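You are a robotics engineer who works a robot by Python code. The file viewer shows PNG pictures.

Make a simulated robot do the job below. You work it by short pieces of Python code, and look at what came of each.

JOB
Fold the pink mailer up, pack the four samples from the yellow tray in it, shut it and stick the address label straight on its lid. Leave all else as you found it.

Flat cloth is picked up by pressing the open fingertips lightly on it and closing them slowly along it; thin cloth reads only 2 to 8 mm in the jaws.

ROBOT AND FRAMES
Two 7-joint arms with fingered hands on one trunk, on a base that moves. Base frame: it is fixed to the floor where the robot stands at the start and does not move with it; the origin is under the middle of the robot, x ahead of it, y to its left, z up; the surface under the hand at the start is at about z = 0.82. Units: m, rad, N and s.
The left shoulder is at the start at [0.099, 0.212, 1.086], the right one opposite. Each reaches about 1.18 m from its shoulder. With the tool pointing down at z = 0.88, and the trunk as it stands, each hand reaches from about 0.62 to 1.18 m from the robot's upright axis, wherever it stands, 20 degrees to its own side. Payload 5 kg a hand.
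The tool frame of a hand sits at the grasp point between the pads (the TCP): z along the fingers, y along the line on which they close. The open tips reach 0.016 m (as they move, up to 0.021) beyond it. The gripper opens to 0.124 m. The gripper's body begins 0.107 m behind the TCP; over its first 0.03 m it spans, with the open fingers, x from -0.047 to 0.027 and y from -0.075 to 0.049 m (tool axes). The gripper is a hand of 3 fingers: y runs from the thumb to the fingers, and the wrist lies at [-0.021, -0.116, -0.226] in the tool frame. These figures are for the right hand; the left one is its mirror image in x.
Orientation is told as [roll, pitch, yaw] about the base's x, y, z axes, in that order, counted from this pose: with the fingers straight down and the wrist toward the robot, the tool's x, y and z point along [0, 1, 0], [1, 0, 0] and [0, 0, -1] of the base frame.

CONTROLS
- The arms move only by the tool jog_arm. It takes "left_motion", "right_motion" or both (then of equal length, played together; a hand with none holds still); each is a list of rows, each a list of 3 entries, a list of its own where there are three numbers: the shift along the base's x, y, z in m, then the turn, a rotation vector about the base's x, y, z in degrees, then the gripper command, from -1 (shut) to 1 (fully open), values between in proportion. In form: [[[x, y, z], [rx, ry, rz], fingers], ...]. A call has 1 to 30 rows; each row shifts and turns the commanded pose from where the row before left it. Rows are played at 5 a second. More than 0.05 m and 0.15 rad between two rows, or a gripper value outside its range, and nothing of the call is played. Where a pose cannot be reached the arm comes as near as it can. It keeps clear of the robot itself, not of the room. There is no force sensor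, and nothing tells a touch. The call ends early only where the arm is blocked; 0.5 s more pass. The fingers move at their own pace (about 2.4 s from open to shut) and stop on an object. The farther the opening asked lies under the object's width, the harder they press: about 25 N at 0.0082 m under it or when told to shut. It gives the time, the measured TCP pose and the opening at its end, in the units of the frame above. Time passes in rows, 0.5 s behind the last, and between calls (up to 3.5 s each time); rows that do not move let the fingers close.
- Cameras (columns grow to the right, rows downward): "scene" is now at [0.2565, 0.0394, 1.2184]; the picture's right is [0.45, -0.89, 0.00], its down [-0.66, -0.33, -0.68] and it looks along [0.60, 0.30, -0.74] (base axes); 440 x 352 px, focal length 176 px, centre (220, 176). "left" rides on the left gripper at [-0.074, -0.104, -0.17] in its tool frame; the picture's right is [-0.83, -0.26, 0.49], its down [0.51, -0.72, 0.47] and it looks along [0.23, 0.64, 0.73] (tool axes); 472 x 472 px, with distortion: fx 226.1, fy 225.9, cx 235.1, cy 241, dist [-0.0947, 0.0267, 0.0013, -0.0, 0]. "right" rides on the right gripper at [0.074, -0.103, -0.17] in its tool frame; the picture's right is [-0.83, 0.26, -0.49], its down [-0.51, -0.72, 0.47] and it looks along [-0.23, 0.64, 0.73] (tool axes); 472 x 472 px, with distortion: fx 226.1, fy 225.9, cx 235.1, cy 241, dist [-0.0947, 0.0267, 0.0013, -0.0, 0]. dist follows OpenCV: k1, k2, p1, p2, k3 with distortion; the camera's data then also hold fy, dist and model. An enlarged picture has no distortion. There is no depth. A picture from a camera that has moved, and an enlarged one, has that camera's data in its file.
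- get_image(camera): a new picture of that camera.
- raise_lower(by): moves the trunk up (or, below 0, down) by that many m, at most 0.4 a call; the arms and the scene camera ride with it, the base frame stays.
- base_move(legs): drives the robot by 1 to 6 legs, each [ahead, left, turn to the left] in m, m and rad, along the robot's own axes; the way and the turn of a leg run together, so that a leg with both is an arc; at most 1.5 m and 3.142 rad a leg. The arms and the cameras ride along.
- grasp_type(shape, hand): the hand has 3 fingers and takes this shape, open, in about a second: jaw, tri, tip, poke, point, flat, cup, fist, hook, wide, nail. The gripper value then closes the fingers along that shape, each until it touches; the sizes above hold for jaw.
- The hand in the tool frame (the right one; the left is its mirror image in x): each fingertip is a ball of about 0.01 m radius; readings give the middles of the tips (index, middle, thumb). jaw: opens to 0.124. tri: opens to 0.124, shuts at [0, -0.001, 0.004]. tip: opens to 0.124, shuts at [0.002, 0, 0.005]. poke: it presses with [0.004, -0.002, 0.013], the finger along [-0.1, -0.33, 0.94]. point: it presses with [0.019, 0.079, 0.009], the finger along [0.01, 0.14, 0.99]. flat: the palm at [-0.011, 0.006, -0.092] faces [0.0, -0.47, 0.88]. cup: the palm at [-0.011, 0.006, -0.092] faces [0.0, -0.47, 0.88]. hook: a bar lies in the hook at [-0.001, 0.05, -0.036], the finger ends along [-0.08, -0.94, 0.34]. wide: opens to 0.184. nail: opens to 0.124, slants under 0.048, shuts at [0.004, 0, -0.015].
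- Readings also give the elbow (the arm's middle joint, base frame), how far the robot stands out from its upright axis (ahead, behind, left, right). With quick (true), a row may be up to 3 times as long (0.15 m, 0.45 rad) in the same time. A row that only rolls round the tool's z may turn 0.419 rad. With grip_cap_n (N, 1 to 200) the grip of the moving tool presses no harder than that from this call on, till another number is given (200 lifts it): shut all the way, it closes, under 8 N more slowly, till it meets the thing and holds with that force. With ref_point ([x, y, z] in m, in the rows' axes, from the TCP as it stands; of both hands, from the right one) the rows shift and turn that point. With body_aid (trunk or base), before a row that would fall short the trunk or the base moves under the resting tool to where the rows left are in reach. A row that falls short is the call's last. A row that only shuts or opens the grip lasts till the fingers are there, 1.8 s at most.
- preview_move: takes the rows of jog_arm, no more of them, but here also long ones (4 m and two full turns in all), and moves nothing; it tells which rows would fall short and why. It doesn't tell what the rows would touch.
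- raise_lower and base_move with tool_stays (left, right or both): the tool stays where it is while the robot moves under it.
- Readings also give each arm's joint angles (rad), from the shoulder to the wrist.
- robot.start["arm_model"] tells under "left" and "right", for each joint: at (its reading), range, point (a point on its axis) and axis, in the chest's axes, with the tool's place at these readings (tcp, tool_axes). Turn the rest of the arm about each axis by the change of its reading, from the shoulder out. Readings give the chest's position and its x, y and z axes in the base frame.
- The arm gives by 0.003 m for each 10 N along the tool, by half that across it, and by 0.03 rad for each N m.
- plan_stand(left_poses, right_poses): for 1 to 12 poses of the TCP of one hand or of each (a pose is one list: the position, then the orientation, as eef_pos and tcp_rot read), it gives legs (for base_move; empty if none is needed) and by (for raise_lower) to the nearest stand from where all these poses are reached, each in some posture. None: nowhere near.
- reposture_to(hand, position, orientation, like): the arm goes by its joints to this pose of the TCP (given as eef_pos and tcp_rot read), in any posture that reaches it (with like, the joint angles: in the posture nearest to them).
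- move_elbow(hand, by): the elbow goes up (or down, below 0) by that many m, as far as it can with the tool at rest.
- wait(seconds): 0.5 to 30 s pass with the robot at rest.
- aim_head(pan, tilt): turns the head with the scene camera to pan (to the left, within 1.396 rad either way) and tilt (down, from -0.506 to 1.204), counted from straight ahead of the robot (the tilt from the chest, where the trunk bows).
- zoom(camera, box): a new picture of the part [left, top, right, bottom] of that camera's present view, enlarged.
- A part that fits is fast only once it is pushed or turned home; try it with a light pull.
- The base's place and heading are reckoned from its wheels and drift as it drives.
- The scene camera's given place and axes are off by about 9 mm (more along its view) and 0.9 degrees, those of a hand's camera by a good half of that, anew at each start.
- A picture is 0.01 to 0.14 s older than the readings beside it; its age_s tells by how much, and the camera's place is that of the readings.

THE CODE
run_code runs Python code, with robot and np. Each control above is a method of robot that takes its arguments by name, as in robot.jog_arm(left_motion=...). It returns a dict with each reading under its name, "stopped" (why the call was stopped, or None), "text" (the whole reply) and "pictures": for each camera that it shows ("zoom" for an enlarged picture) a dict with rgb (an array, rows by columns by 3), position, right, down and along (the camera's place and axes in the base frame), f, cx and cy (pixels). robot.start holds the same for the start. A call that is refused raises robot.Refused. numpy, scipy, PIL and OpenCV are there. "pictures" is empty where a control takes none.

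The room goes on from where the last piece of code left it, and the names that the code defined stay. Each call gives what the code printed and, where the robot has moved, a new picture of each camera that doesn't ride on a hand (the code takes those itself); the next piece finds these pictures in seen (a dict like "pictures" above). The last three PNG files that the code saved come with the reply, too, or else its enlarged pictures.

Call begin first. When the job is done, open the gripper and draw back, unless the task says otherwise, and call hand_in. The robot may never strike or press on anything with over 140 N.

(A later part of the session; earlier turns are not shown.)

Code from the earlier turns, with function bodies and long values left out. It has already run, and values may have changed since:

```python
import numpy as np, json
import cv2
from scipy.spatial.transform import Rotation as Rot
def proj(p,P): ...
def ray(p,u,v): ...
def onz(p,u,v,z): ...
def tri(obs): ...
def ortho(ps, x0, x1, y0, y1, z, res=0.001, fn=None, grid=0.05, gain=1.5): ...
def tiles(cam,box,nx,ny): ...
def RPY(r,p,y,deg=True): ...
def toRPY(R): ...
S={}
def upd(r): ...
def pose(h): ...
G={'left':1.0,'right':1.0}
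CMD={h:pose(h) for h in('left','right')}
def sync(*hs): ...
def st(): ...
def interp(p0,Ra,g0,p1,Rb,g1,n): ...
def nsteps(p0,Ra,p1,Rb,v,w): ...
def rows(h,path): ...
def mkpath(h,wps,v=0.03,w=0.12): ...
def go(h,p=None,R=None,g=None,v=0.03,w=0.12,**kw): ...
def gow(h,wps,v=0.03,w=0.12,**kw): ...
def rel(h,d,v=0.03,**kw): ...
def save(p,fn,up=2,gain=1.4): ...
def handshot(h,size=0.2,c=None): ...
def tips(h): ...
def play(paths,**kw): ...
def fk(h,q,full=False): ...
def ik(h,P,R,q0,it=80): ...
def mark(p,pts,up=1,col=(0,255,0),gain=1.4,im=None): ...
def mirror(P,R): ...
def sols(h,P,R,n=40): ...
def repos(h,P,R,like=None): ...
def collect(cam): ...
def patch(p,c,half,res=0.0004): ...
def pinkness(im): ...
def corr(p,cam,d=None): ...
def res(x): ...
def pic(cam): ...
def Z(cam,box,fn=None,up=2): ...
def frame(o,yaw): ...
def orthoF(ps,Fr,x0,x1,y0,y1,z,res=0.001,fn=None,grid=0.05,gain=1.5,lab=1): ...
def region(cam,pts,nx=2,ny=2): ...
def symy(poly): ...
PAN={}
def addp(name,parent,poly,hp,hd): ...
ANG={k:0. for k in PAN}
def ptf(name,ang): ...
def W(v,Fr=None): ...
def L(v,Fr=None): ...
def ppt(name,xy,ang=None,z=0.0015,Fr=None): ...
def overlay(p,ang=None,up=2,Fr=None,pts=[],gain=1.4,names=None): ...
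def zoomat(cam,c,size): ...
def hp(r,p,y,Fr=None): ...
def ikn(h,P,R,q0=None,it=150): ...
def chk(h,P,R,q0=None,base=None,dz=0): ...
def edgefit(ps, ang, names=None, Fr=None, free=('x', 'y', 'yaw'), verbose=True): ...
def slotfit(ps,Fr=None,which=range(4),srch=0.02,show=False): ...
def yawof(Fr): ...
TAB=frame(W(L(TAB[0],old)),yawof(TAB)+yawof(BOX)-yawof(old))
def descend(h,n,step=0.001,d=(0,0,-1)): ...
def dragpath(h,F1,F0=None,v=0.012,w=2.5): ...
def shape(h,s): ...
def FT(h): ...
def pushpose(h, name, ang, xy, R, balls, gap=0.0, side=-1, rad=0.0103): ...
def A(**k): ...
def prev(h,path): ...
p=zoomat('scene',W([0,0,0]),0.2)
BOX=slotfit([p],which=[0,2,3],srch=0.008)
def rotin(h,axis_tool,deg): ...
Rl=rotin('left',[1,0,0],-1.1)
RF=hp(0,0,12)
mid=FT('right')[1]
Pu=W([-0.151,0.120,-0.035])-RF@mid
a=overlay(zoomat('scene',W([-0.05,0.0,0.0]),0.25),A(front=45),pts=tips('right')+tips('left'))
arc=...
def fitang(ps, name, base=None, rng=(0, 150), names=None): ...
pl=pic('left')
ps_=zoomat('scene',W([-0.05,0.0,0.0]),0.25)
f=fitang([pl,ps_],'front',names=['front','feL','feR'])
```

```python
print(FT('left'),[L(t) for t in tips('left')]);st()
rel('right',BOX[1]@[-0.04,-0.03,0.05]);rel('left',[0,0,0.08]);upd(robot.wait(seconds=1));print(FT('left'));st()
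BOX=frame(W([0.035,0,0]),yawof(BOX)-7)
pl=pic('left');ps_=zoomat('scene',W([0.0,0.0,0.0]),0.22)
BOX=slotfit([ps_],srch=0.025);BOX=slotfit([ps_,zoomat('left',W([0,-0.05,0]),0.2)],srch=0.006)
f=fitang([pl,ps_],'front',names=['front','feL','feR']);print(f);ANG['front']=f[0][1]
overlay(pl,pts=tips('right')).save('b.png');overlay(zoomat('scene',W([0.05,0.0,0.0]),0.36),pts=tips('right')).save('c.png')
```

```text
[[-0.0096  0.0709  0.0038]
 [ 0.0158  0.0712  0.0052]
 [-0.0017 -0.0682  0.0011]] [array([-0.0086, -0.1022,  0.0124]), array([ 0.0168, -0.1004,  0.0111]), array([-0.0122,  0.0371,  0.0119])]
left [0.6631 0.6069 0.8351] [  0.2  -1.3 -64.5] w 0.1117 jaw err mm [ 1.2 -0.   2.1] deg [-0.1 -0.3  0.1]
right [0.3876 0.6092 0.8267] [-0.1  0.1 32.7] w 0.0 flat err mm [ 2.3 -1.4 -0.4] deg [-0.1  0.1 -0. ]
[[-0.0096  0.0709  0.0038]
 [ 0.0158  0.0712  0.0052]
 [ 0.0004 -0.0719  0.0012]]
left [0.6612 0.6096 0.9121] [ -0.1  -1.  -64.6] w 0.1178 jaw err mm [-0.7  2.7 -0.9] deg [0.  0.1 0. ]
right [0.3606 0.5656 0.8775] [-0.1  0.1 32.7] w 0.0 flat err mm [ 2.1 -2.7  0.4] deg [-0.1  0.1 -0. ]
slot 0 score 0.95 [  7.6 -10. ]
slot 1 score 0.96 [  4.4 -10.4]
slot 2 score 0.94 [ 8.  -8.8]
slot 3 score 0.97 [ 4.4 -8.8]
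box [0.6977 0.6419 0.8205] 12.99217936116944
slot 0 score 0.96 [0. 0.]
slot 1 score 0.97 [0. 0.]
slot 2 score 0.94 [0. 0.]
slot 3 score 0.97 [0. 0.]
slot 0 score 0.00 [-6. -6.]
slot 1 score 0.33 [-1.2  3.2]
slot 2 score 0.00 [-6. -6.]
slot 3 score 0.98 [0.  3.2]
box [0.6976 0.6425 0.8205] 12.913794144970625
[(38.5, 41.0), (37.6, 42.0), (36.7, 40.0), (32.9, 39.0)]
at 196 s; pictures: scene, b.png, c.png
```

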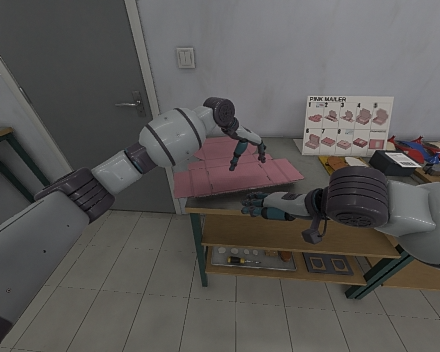

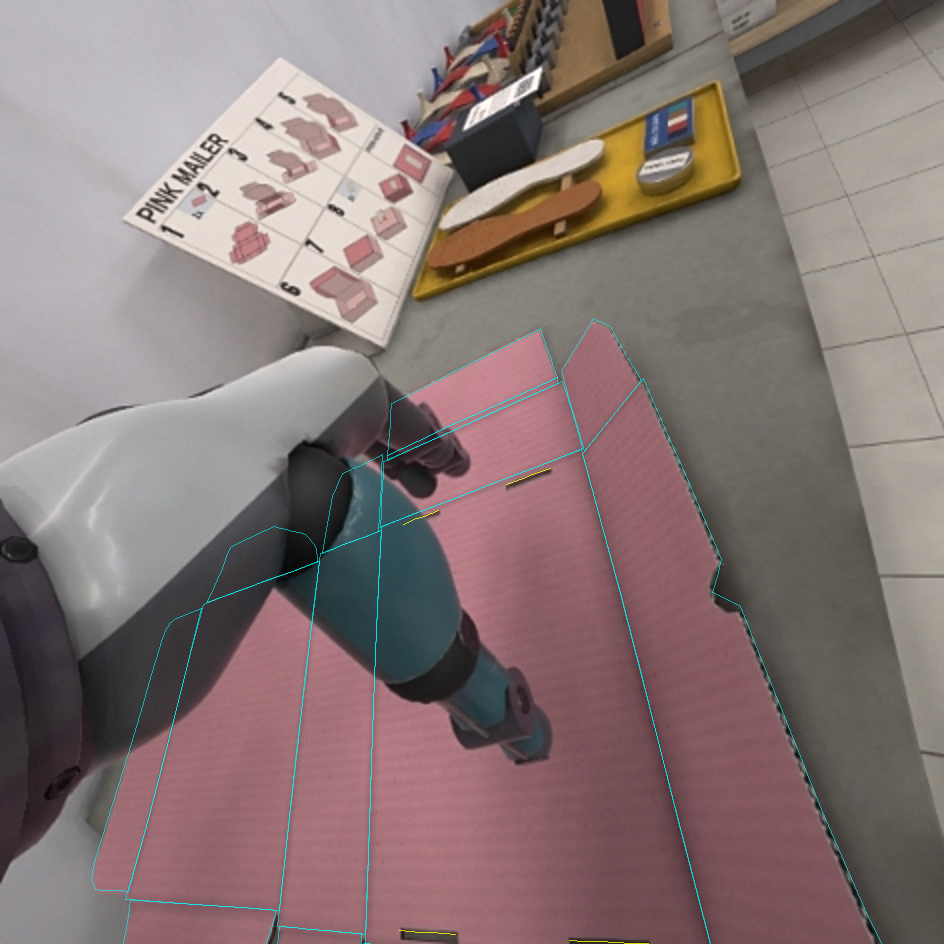

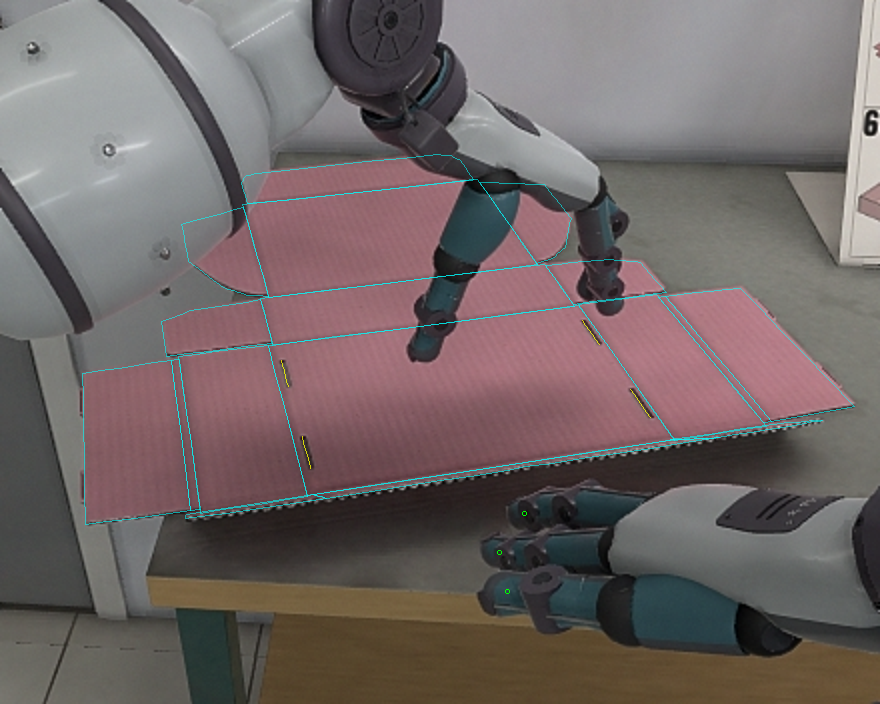

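```python
def hold(h,xy,yaw,press=0.009,z0=0.05,R=None):
    R=hp(0,0,yaw) if R is None else R
    R=Rot.from_rotvec(R@np.array([1,0,0.])*np.radians(-1.1)).as_matrix()@R
    go(h,W([xy[0],xy[1],z0]),R)
    go(h,W([xy[0],xy[1],0.021]),v=0.015);go(h,W([xy[0],xy[1],0.0172-press]),v=0.003)
hold('left',(-0.02,0.01),-90,z0=0.06);upd(robot.wait(seconds=0.5));st();print(FT('left'),[L(t) for t in tips('left')])
RF=hp(0,0,15);mid=FT('right')[1]
def wallarc(h,name,a0,a1,xy,R,balls,step=5,**k):
    n=max(1,int(np.ceil(abs(a1-a0)/step)))
    return [(pushpose(h,name,A(**{name:a}),xy(a) if callable(xy) else xy,R,balls,**k),R,G[h]) for a in np.linspace(a0,a1,n+1)]
arc=wallarc('right','front',38,80,(-0.147,0.025),RF,mid)
gow('right',[(arc[0][0]+BOX[1]@[-0.03,0,0],RF)],v=0.02);gow('right',[arc[0]],v=0.01)
play({'right':arc[1:]});st();print(FT('left'),FT('right'))
overlay(pic('left'),A(front=80),pts=tips('right')).save('a.png')
```

```text
left [0.6764 0.6482 0.837 ] [  0.6  -2.  -76.8] w 0.1164 jaw err mm [0.5 0.4 8.3] deg [-0.8 -0.8  0.3]
right [0.3591 0.5666 0.8771] [-0.1  0.1 32.7] w 0.0 flat err mm [ 0.6 -1.7 -0. ] deg [-0.1  0.1 -0. ]
[[-0.0096  0.0709  0.0038]
 [ 0.0146  0.0705  0.0046]
 [ 0.0001 -0.0732  0.0009]] [array([-0.0287, -0.0608,  0.0151]), array([-0.0045, -0.0603,  0.0145]), array([-0.0196,  0.0834,  0.013 ])]
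left [0.6751 0.6469 0.8366] [  0.5  -1.5 -77.1] w 0.1152 jaw err mm [-0.8 -0.9  7.9] deg [-0.3 -0.6  0. ]
right [0.4573 0.5915 0.8504] [ 0.   0.6 28.2] w 0.0 flat err mm [-0.9 -1.2  0.5] deg [-0.3  0.5  0.3]
[[-0.0096  0.0709  0.0038]
 [ 0.0163  0.0733  0.0049]
 [ 0.0008 -0.0693  0.0021]] [[ 0.0159  0.1156 -0.0246]
 [-0.0146  0.128  -0.0192]
 [ 0.0509  0.0696 -0.0582]]
at 207 s; pictures: scene, a.png
```

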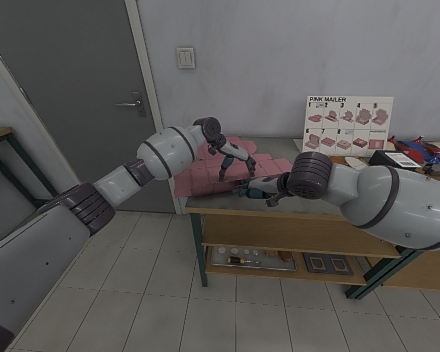

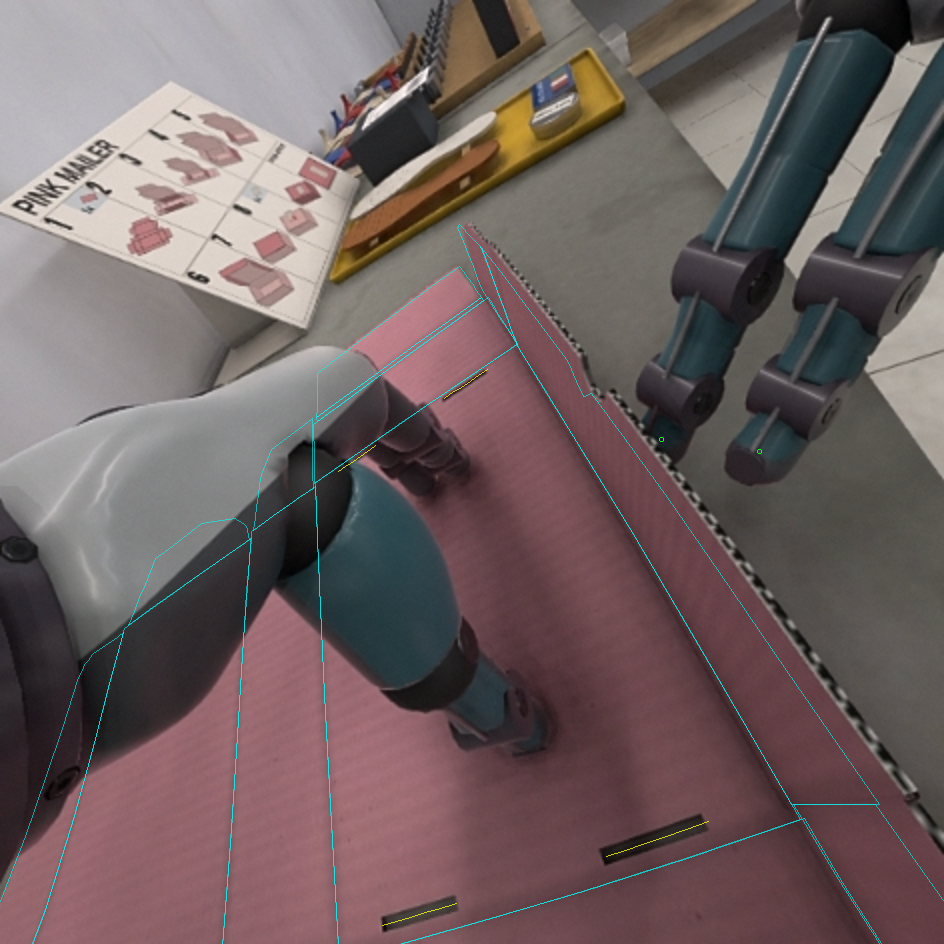

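```python
arc=wallarc('right','front',80,125,(-0.149,0.025),RF,mid)
play({'right':arc[1:]});upd(robot.wait(seconds=0.5));st();print(FT('left'),FT('right'))
pl=pic('left');f=fitang([pl],'front',names=['front','feL','feR']);print(f)
overlay(pl,A(front=f[0][1]),pts=tips('right')).save('a.png')
play({'right':arc[::-1][1:]});rel('right',BOX[1]@[-0.03,0,0.0]);upd(robot.wait(seconds=1))
pl=pic('left');ps_=zoomat('scene',W([-0.05,0.0,0.0]),0.25)
f=fitang([pl,ps_],'front',names=['front','feL','feR']);print(f);ANG['front']=f[0][1]
overlay(pl,pts=tips('right')).save('b.png');overlay(ps_,pts=tips('right')).save('c.png')
```

```text
left [0.6756 0.6466 0.837 ] [  0.6  -1.9 -77. ] w 0.1136 jaw err mm [-0.3 -1.2  8.3] deg [-0.6 -0.7  0.1]
right [0.503  0.6029 0.8507] [-0.1 -0.3 28.1] w 0.0 flat err mm [ 1.7  0.3 -0.6] deg [ 0.  -0.3  0.2]
[[-0.0096  0.0709  0.0038]
 [ 0.0149  0.0712  0.0049]
 [-0.0011 -0.0704  0.0026]] [[ 0.0159  0.1156 -0.0246]
 [-0.0155  0.133  -0.0293]
 [ 0.0509  0.0696 -0.0582]]
[(35.6, 123.0), (35.3, 124.0), (35.3, 126.0), (34.9, 125.0)]
[(54.4, 88.0), (53.5, 89.0), (53.2, 90.0), (51.0, 87.0)]
at 218 s; pictures: scene, a.png, b.png, c.png
```

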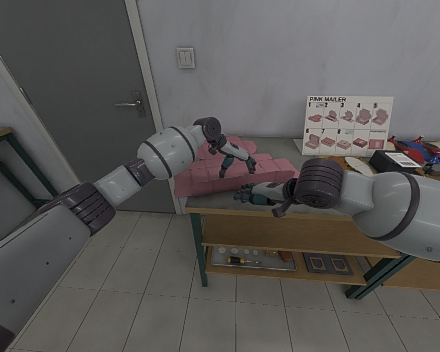

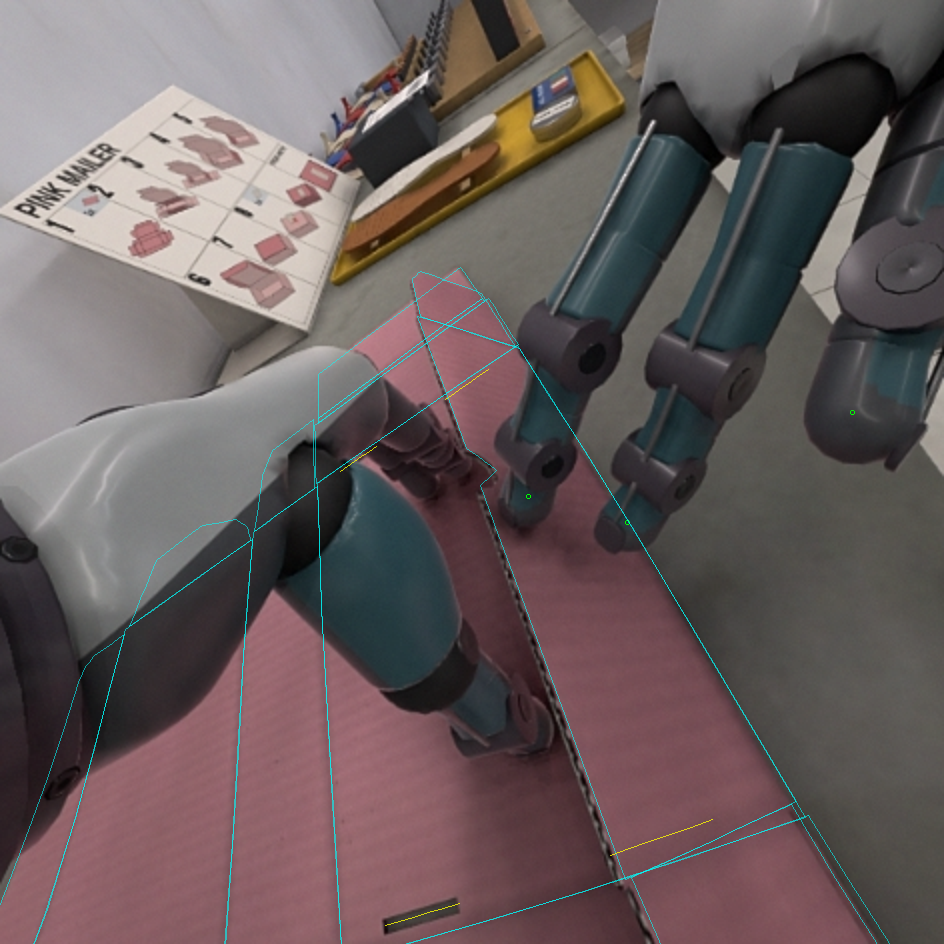

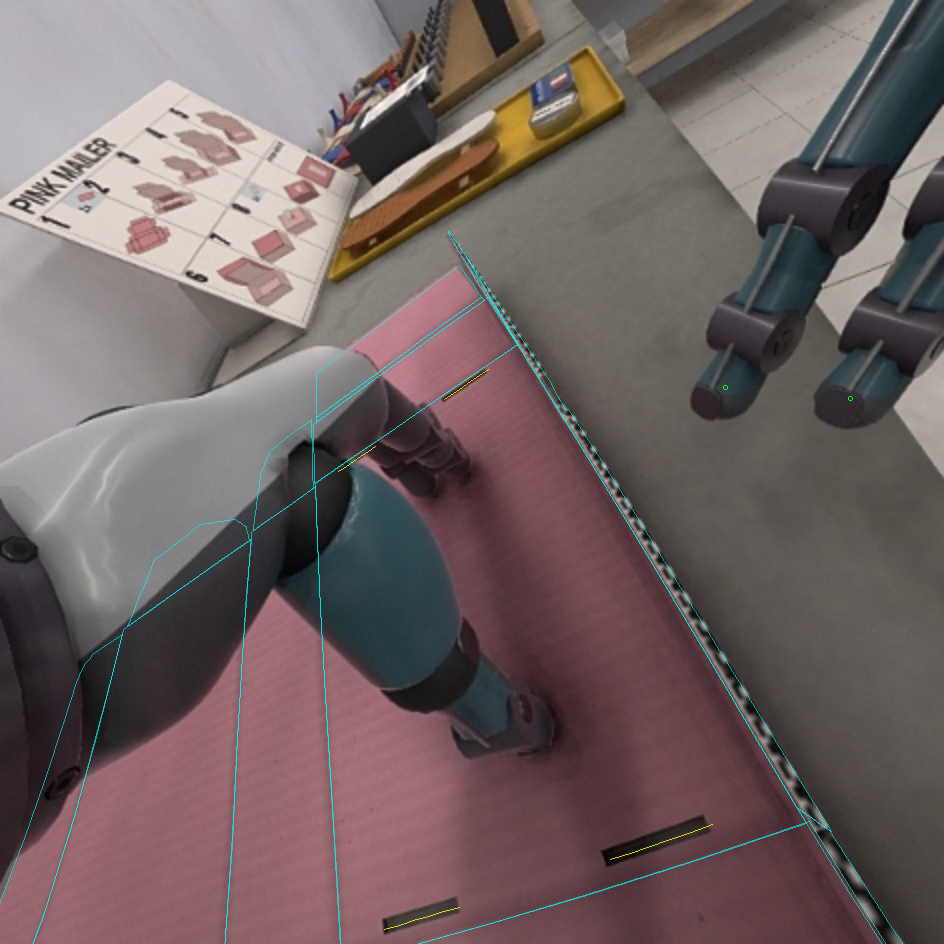

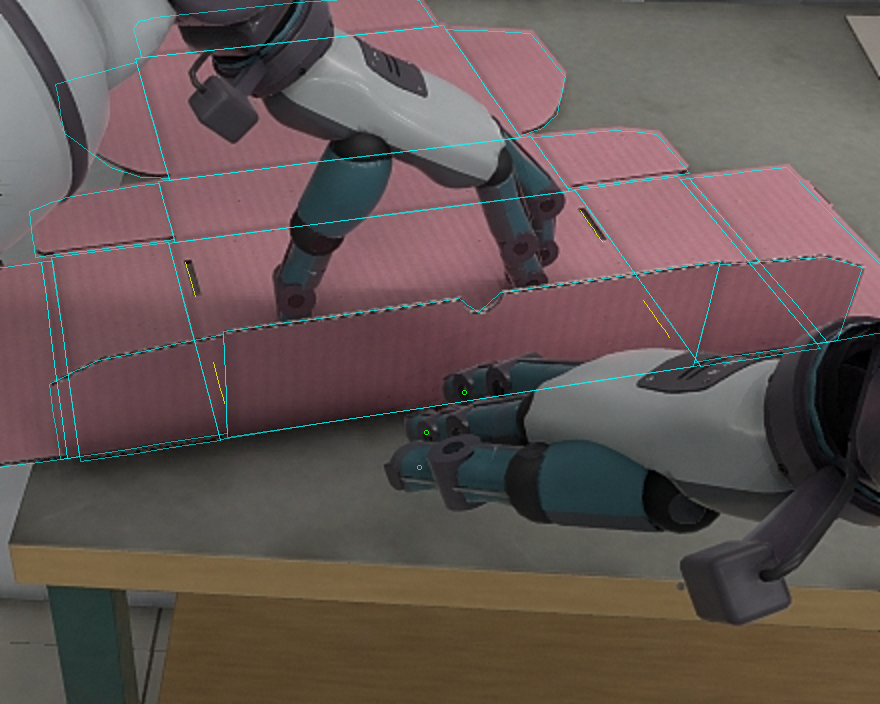

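```python
go('left',W([-0.02,0.01,0.03]),v=0.005);rel('left',[0,0,0.12]);go('left',[0.62,0.98,1.0],RPY(0,0,-75))
rel('right',[0,0,0.14]);go('right',[0.52,0.45,1.02],RPY(0,0,60));shape('right','jaw');shape('left','flat')
upd(robot.base_move(legs=[[0.12,0.0,0]]));sync();print(S['robot x, y, heading'])
upd(robot.aim_head(pan=0.0,tilt=0.65))
ps_=zoomat('scene',W([0.0,0.0,0.0]),0.22);BOX=slotfit([ps_],srch=0.012)
print(FT('left'),FT('right'))
ps_=zoomat('scene',W([0.08,0.0,0.0]),0.36);print(fitang([ps_],'front',names=['front','feL','feR']))
overlay(ps_,pts=[W([0,0,0],TAB),W([0.63,0,0],TAB),W([0,-0.4,0],TAB)]).save('a.png')
def leanR(R,axis_box,deg): return Rot.from_rotvec(BOX[1]@np.array(axis_box,float)*np.radians(deg)).as_matrix()@R
def level(h,R):
    T=FT(h)
    for k in range(3):
        z=(R@T.T)[2];d=min(z[0],z[1])-z[2];ax=np.cross(R[:,1],[0,0,1.]);ax/=np.linalg.norm(ax)
        R=Rot.from_rotvec(ax*(-d/np.linalg.norm(T[0]-T[2]))).as_matrix()@R
    return R
RH=level('right',leanR(hp(0,0,90),[0,1,0],-20));print((RH@FT('right').T).T@BOX[1])
print(chk('right',W([0,0,0.018]),RH))
RL=hp(0,0,-105);bl=FT('left')[:2]
for a in(0,50,100):
    P=pushpose('left','dustL',A(back=a,lid=15*min(1,a/35)),(0.24,0.168),RL,bl);print(a,chk('left',P,RL),[L(P+RL@t,TAB) for t in FT('left')])
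```

```text
[-0.0723, 0.7116, -0.047]
slot 0 score 0.96 [ 1.2 -2. ]
slot 1 score 0.97 [ 1.6 -2. ]
slot 2 score 0.36 [ 6.8 -4.8]
slot 3 score 0.25 [6.8 8.4]
box [0.6994 0.6408 0.8205] 13.002281764985511
[[-0.0168  0.1187 -0.0294]
 [ 0.015   0.1315 -0.0244]
 [-0.0508  0.0689 -0.0573]] [[ 0.0082  0.0704  0.0043]
 [-0.0156  0.0721  0.0047]
 [ 0.0001 -0.0723  0.0013]]
[(72.9, 51.0), (69.5, 52.0), (68.2, 50.0), (63.0, 53.0)]
[[-0.0062  0.0706 -0.0041]
 [ 0.0163  0.072   0.0037]
 [ 0.0004 -0.0722 -0.0041]]
err 0.0000 margin 0.84 q [ 1.6   0.65 -1.02  1.66  1.59 -1.16 -1.15] elb [0.35 0.22 0.97]
0 err 0.0066 margin 0.22 q [ 1.89  0.33 -0.84  0.25  1.52 -1.58 -1.72] elb [0.48 1.03 1.07] [array([ 0.3738,  0.0362, -0.0103]), array([ 0.4059,  0.0244, -0.0153]), array([0.3383, 0.085 , 0.0176])]
50 err 0.0000 margin 0.43 q [ 1.92  0.6  -1.08  0.83  1.82 -1.58 -1.35] elb [0.44 1.15 1.08] [array([0.3292, 0.0229, 0.1172]), array([0.3614, 0.011 , 0.1122]), array([0.2938, 0.0717, 0.1451])]
100 err 0.0000 margin 0.53 q [ 1.85  0.86 -1.08  1.42  1.9  -1.47 -1.03] elb [0.37 1.25 1.08] [array([ 0.2096, -0.0129,  0.1537]), array([ 0.2417, -0.0248,  0.1487]), array([0.1741, 0.0359, 0.1816])]
at 235 s; pictures: scene, a.png
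```

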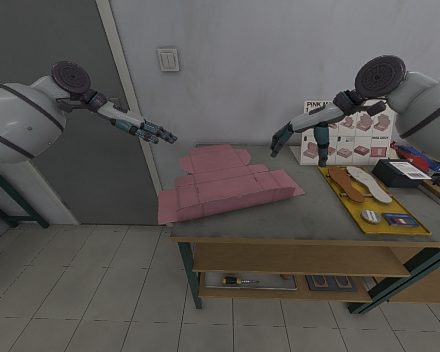

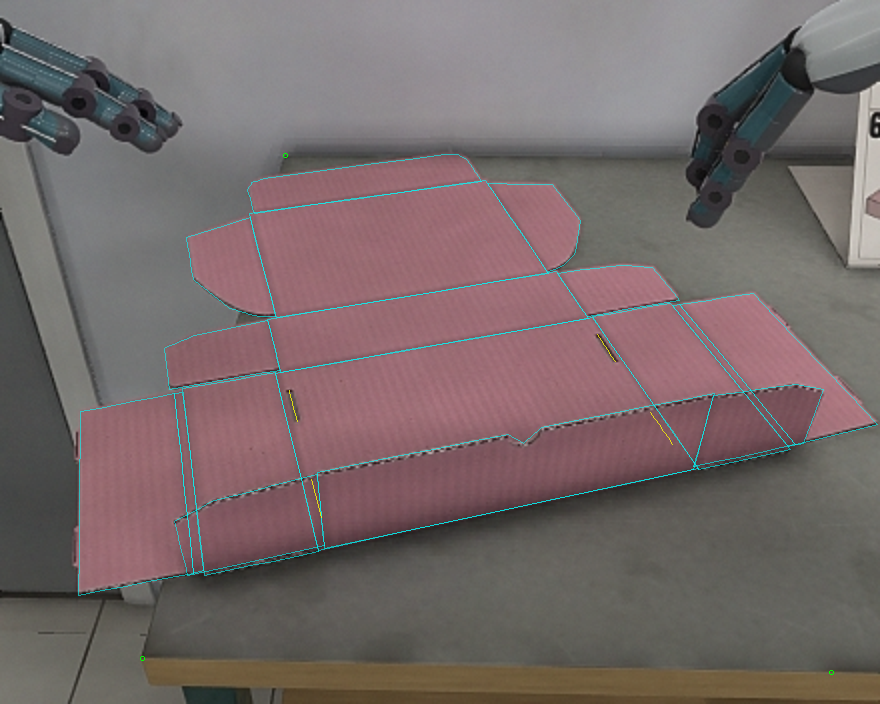

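```python
upd(robot.base_move(legs=[[0.07,0.02,0]]));sync();print(S['robot x, y, heading'])
upd(robot.aim_head(pan=0.0,tilt=0.7))
BOX=slotfit([zoomat('scene',W([0.0,0.0,0.0]),0.22)],which=[0,1],srch=0.01)
def hold(h,xy,R,press=0.008,z0=0.13,Fr=None):
    R=level(h,R);low=(R@FT(h).T)[2].min();zc=0.003+0.0103-low
    go(h,W([xy[0],xy[1],z0]),R)
    go(h,W([xy[0],xy[1],zc+0.004]),v=0.02);go(h,W([xy[0],xy[1],zc-press]),v=0.003)
def unhold(h,dz=0.12):
    rel(h,[0,0,0.012],v=0.004);rel(h,[0,0,dz-0.012])
hold('right',(0.0,0.02),leanR(hp(0,0,90),[0,1,0],-20));st()
RL=hp(0,0,-100);bl=FT('left')[:2]
P0=pushpose('left','dustL',A(),(0.25,0.170),RL,bl)
Pu=P0-[0,0,0.022];print([L(Pu+RL@t,TAB) for t in FT('left')],[L(Pu+RL@t) for t in FT('left')])
out=BOX[1]@[0,0.06,0]
path=mkpath('left',[(Pu+out+[0,0,0.15],RL),(Pu+out,RL)]);print(prev('left',path))
play({'left':path});go('left',Pu,v=0.012);upd(robot.wait(seconds=0.5));st()
overlay(zoomat('scene',W([0.12,0.08,0.0]),0.3),pts=tips('left')+tips('right')).save('a.png');overlay(pic('left'),pts=tips('left')).save('b.png')
```

```text
[0.0002, 0.7335, -0.046]
slot 0 score 0.96 [0.4 0. ]
slot 1 score 0.97 [0. 0.]
box [0.6996 0.641  0.8205] 12.913794144970625
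left [0.8079 0.9915 1.0014] [  0.1   0.1 -75.1] w 0.1188 flat err mm [ 1.6  0.  -0.8] deg [0. 0. 0.]
right [0.6953 0.6586 0.836 ] [-20.   -1.4 102.8] w 0.1172 jaw err mm [ 0.2 -1.9  6.1] deg [-0.8 -0.2 -0.1]
[array([ 0.3829,  0.0395, -0.0323]), array([ 0.4159,  0.0304, -0.0373]), array([ 0.3434,  0.085 , -0.0044])] [array([ 0.2355,  0.1791, -0.0323]), array([ 0.2645,  0.1609, -0.0373]), array([ 0.2106,  0.234 , -0.0044])]
every row is in reach
left [0.9026 0.9875 0.7588] [ -0.2   0.1 -87.1] w 0.1188 flat err mm [ 2.8 -0.   0. ] deg [ 0.1  0.2 -0.1]
right [0.6956 0.6586 0.8383] [-20.   -1.7 102.9] w 0.1124 jaw err mm [ 0.5 -1.9  8.4] deg [-0.6 -0.1 -0. ]
at 253 s; pictures: scene, a.png, b.png
```

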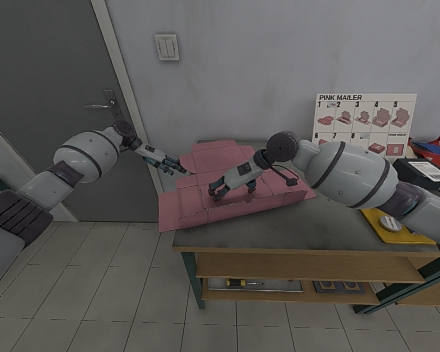

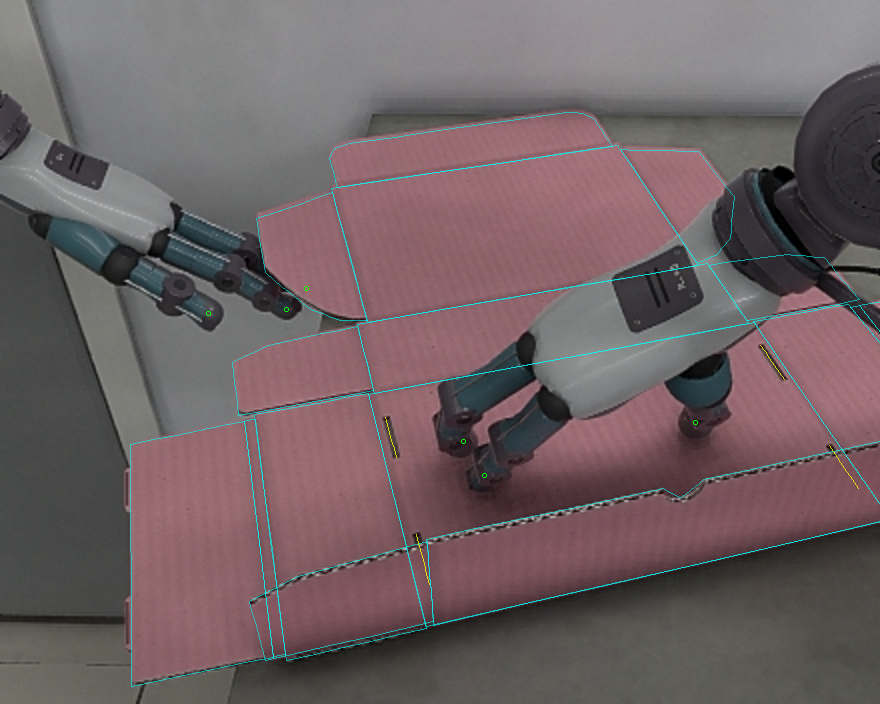

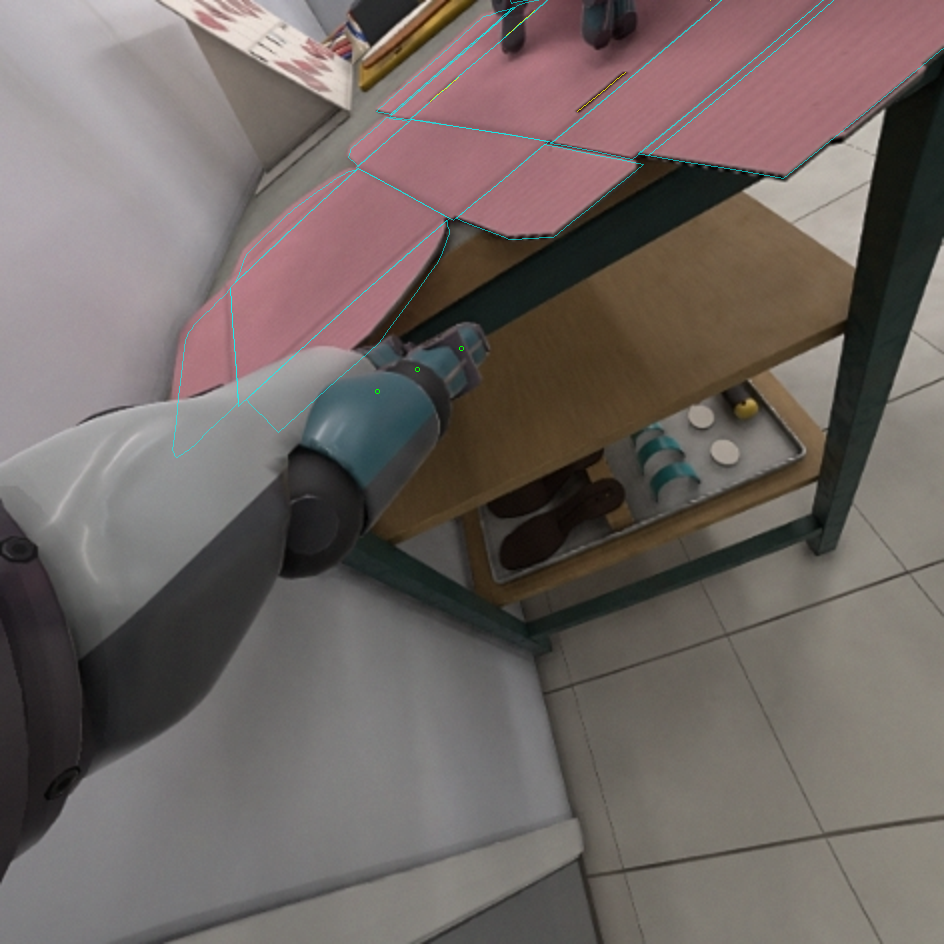

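```python
def lidarc(a0,a1,step=4):
    out=[]
    for a in np.linspace(a0,a1,int(np.ceil(abs(a1-a0)/step))+1):
        k=min(1,a/30);R=hp(0,0,-100-10*min(1,a/70))
        out.append((pushpose('left','dustL',A(back=a,lid=17*k,dustL=10*k),(0.25+0.01*k,0.170-0.008*k),R,bl),R,1))
    return out
arc=lidarc(0,55);gow('left',[arc[0]],v=0.006);play({'left':arc[1:]});upd(robot.wait(seconds=0.5));st()
an=A(back=55,lid=17,dustL=10)
overlay(zoomat('scene',W([0.1,0.05,0.08]),0.32),an,pts=tips('left')+tips('right')).save('a.png');overlay(pic('left'),an,pts=tips('left')).save('b.png')
```

```text
left [0.8501 0.9669 0.9382] [  0.1   0.1 -94.4] w 0.0 flat err mm [ 1.6  0.2 -2. ] deg [ 0.1 -0.1  0.6]
right [0.6957 0.6599 0.8367] [-20.1  -1.8 102.9] w 0.1116 jaw err mm [ 0.6 -0.6  6.8] deg [-0.4 -0.2 -0. ]
at 261 s; pictures: scene, a.png, b.png
```

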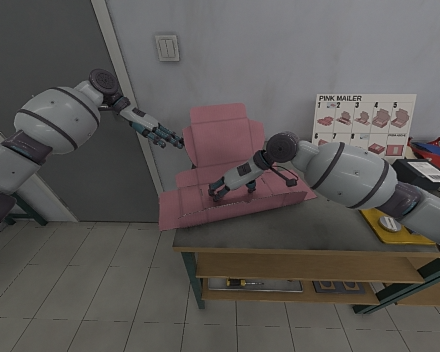

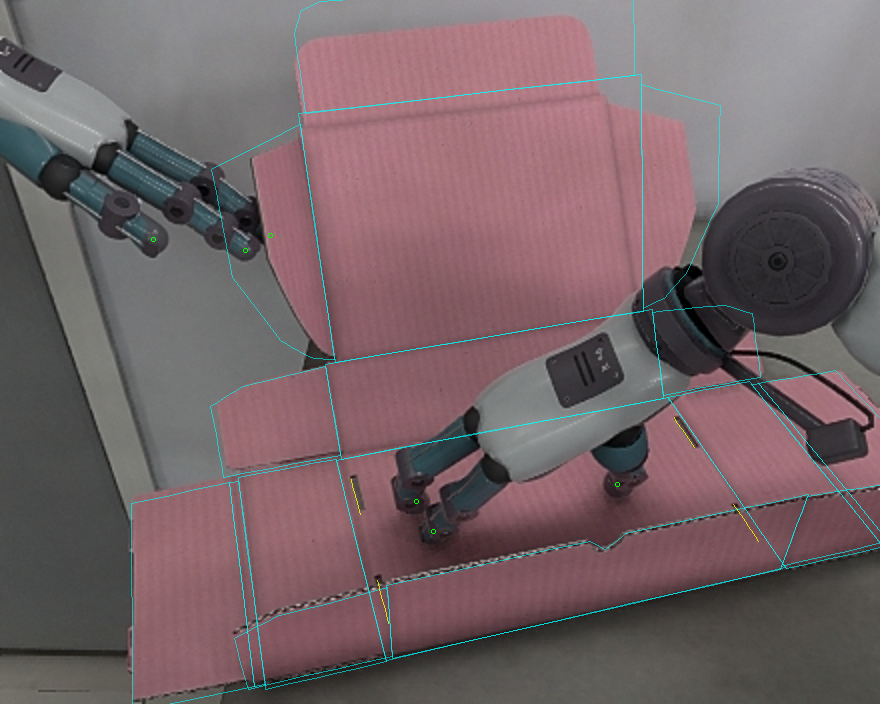

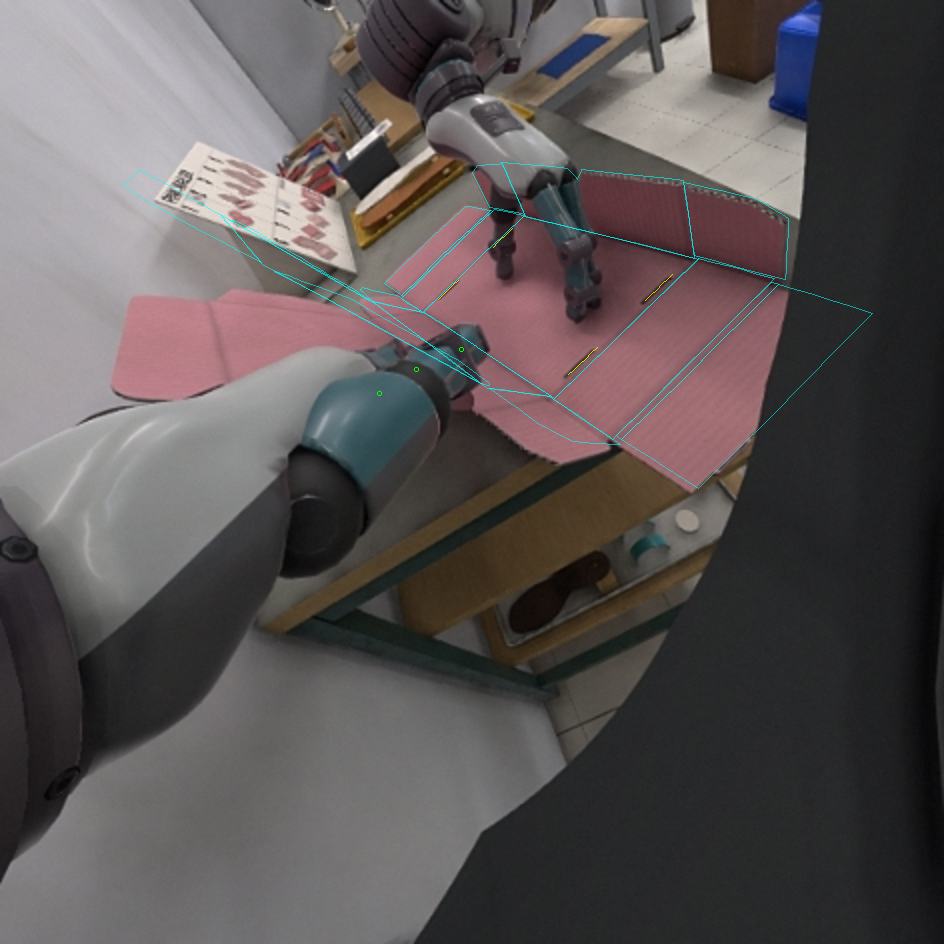

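```python
from scipy.optimize import minimize
def render(p,ang,Fr=None,sc=1):
    h,w=p['rgb'].shape[:2];m=np.zeros((h*sc,w*sc),np.uint8)
    for k,q in PAN.items():
        P=ppt(k,q['poly'],ang,Fr=Fr)
        if 'dist' in p: P=np.vstack([np.linspace(a,b,5)[:-1] for a,b in zip(P,np.roll(P,-1,0))])
        d=(P-p['position'])@p['along']
        if (d<0.02).any(): continue
        if 'dist' in p:
            ok=d/np.linalg.norm(P-p['position'],axis=1)>0.45
            P=P[ok]
            if len(P)<3: continue
        uv=np.clip((proj(p,P))*sc-0.5,-3000,3000)
        cv2.fillPoly(m,[np.round(uv*16).astype(np.int32)],255,cv2.LINE_AA,4)
    return m.astype(np.float32)/255
def pinkmask(p):
    im=cv2.GaussianBlur(p['rgb'],(0,0),0.7).astype(np.float32);s=im.sum(-1)+15
    k=(im[...,0]-im[...,1])/s;b=(im[...,2]-im[...,1])/s
    return (np.clip((k-0.04)/0.04,0,1)*np.clip((b+0.025)/0.02,0,1)).astype(np.float32)
def silfit(ps,names,ang=None,pose_=False,lam=0.35,step=8,it=3):
    an=dict(ang or ANG);Ms=[pinkmask(p) for p in ps];Wt=[m-lam*(1-m) for m in Ms]
    x=np.array([an[n] for n in names]+([0,0,0] if pose_ else []),float)
    def unpack(x):
        a=dict(an);a.update({n:float(v) for n,v in zip(names,x)})
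        F=frame(W([x[-3]*1e-3,x[-2]*1e-3,0]),yawof(BOX)+x[-1]*0.4) if pose_ else BOX
        return a,F
    def f(x):
        a,F=unpack(x);return -sum((render(p,a,F)*w).sum()/w.size for p,w in zip(ps,Wt))
    best=f(x);n=len(x)
    dirs=[np.eye(n)[i] for i in range(n)]+[np.eye(n)[i]-c*np.eye(n)[i+1] for i in range(len(names)-1) for c in(1,1.5)]
    s=step
    while s>0.4:
        imp=False
        for d in dirs:
            for sg in(1,-1):
                while True:
                    v=f(x+sg*s*d)
                    if v<best-1e-7: best=v;x=x+sg*s*d;imp=True
                    else: break
        if not imp: s/=2
    a,F=unpack(x);print({n:round(a[n],1) for n in names},(F[0],round(yawof(F),2)) if pose_ else '')
    return (a,F) if pose_ else a
v1=zoomat('scene',W([0.1,0.05,0.08]),0.34);v2=pic('left');v3=pic('right')
an=silfit([v1,v2,v3],['back','lid','dustL'],A(back=40,lid=10,dustL=50))
overlay(v1,an,pts=tips('left')).save('a.png');overlay(v3,an,pts=tips('left')).save('b.png')
```

```text
{'back': 39.0, 'lid': 12.2, 'dustL': 59.0}
at 263 s; pictures: a.png, b.png
```

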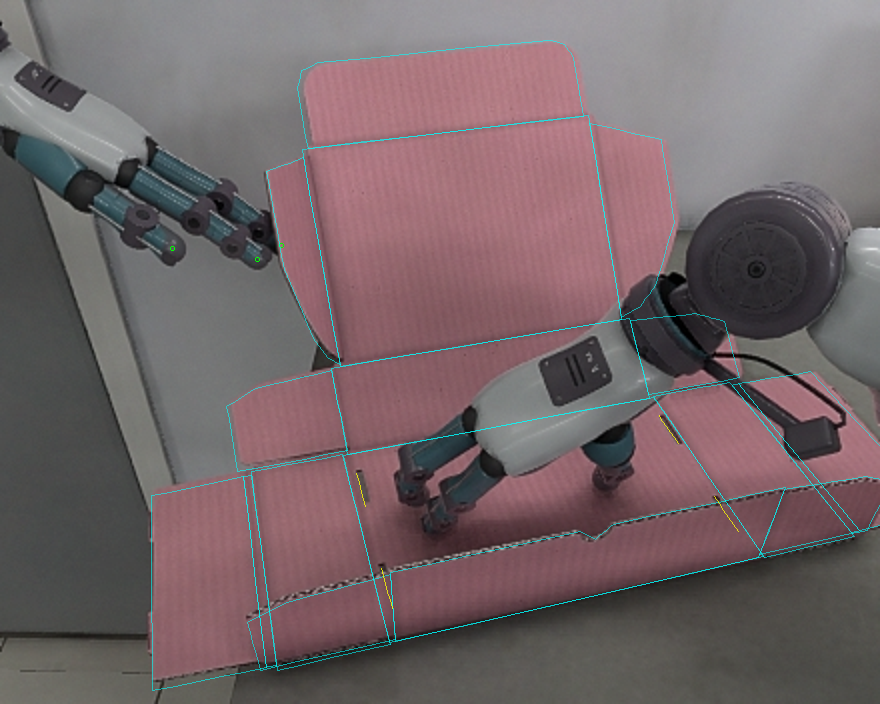

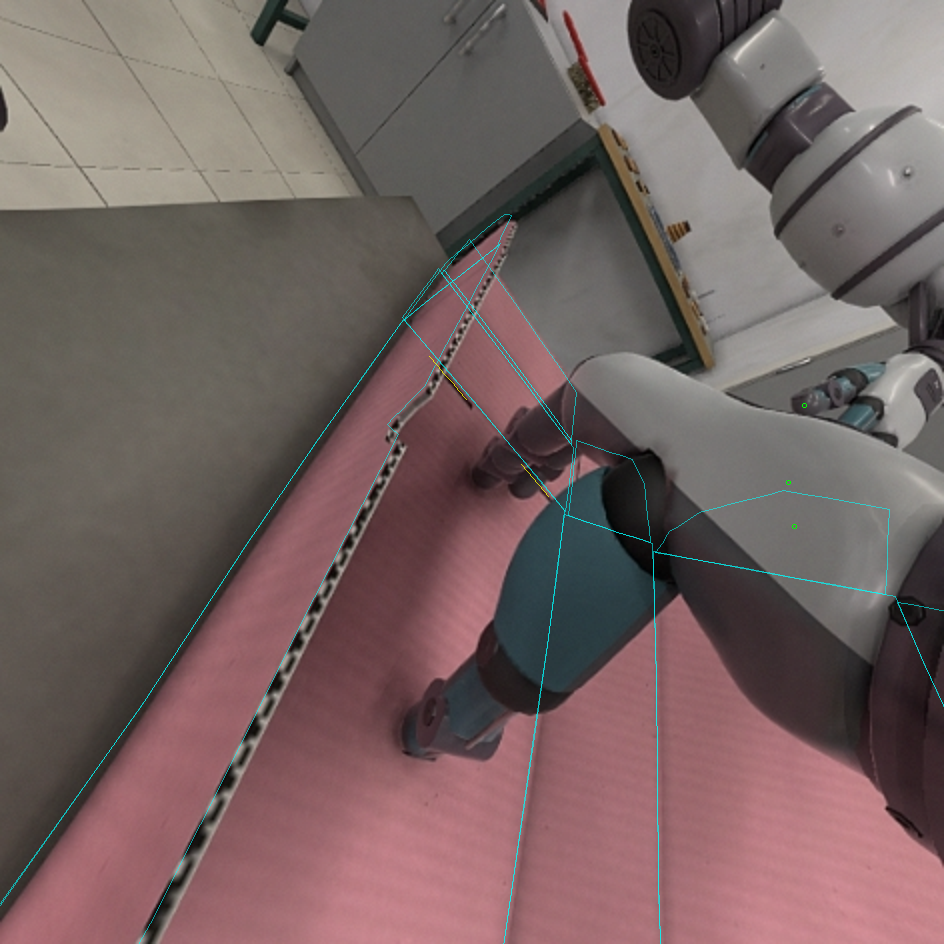

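```python
RL=hp(0,0,-116)
P1=pushpose('left','lid',A(back=39,lid=5),(0.235,0.135),RL,bl,gap=0.004)
P2=pushpose('left','lid',A(back=39,lid=8),(0.22,0.085),RL,bl)
print([L(P2+RL@t) for t in FT('left')])
arc=[(pushpose('left','lid',A(back=a,lid=11),(0.22-0.015*(a-40)/45,0.085),RL,bl),RL,1) for a in np.linspace(40,85,12)]
path=mkpath('left',[(P1,RL),(P2,RL)],v=0.01);print(prev('left',path+arc))
play({'left':path});upd(robot.wait(seconds=0.5));st()
v1=zoomat('scene',W([0.1,0.05,0.08]),0.34)
an=silfit([v1,pic('left')],['back','lid','dustL'],A(back=39,lid=8,dustL=40))
overlay(v1,an,pts=tips('left')).save('a.png')
```

```text
[array([0.1908, 0.0977, 0.0752]), array([0.2142, 0.0737, 0.0689]), array([0.182 , 0.1574, 0.1031])]
every row is in reach
left [0.9091 0.8916 0.8654] [  -0.2    0.2 -102.8] w 0.119 flat err mm [ 2.1  0.9 -0.9] deg [0.3 0.1 0.3]
right [0.6951 0.6593 0.8397] [-20.   -1.8 102.6] w 0.111 jaw err mm [-0.  -1.2  9.8] deg [-0.5 -0.1 -0.3]
{'back': 42.0, 'lid': 7.5, 'dustL': 43.0}
at 270 s; pictures: scene, a.png
```

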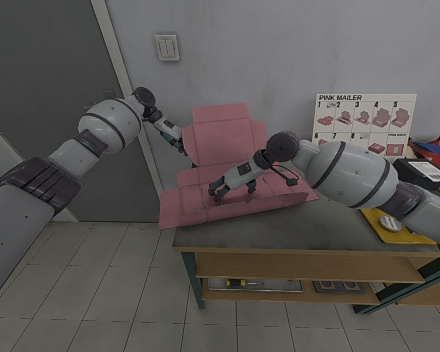

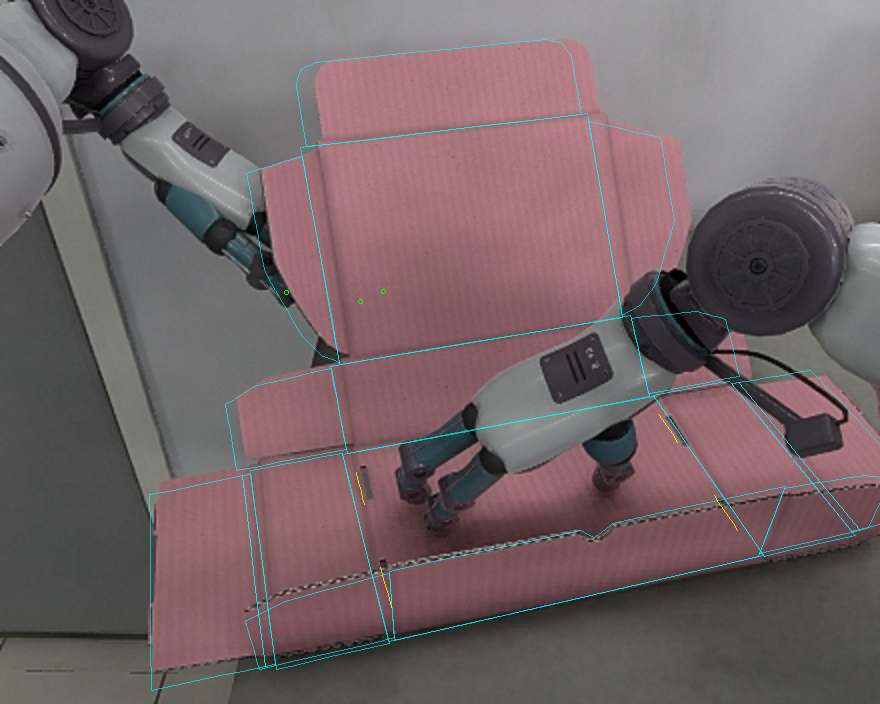

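```python
an,Fb=silfit([v1],['back','lid','dustL'],an,pose_=True,step=4);BOX=Fb
def backpose(a):
    k=np.clip((a-42)/45,0,1);s=0.22-0.068*k
    nm='lid' if s>0.165 else 'back'
    return (pushpose('left',nm,A(back=a,lid=8*(1-k)),(s,0.085-0.01*k),RL,bl),RL,1)
arc=[backpose(a) for a in np.linspace(42,92,14)]
gow('left',[arc[0]],v=0.006);play({'left':arc[1:]});upd(robot.wait(seconds=0.5));st()
v1=zoomat('scene',W([0.05,0.03,0.12]),0.34);v2=pic('left')
an,Fb=silfit([v1,v2],['back','lid','dustL'],A(back=88,lid=0,dustL=25),pose_=True,step=4)
overlay(v1,an,Fr=Fb,pts=tips('left')).save('a.png');overlay(v2,an,Fr=Fb,pts=tips('left')).save('b.png')
```

```text
{'back': 41.5, 'lid': 8.2, 'dustL': 40.5} (array([0.6999, 0.6374, 0.8205]), np.float64(10.51))
left [0.8307 0.8546 0.8536] [  -0.1    0.  -102.4] w 0.119 flat err mm [ 3.6  1.  -2.3] deg [0.  0.1 0.7]
right [0.695  0.6585 0.8366] [-19.9  -0.8 102.8] w 0.1106 jaw err mm [-0.1 -2.   6.7] deg [-1.4 -0.2 -0.1]
{'back': 84.0, 'lid': 1.5, 'dustL': 45.0} (array([0.6998, 0.6379, 0.8205]), np.float64(10.51))
at 278 s; pictures: scene, a.png, b.png
```

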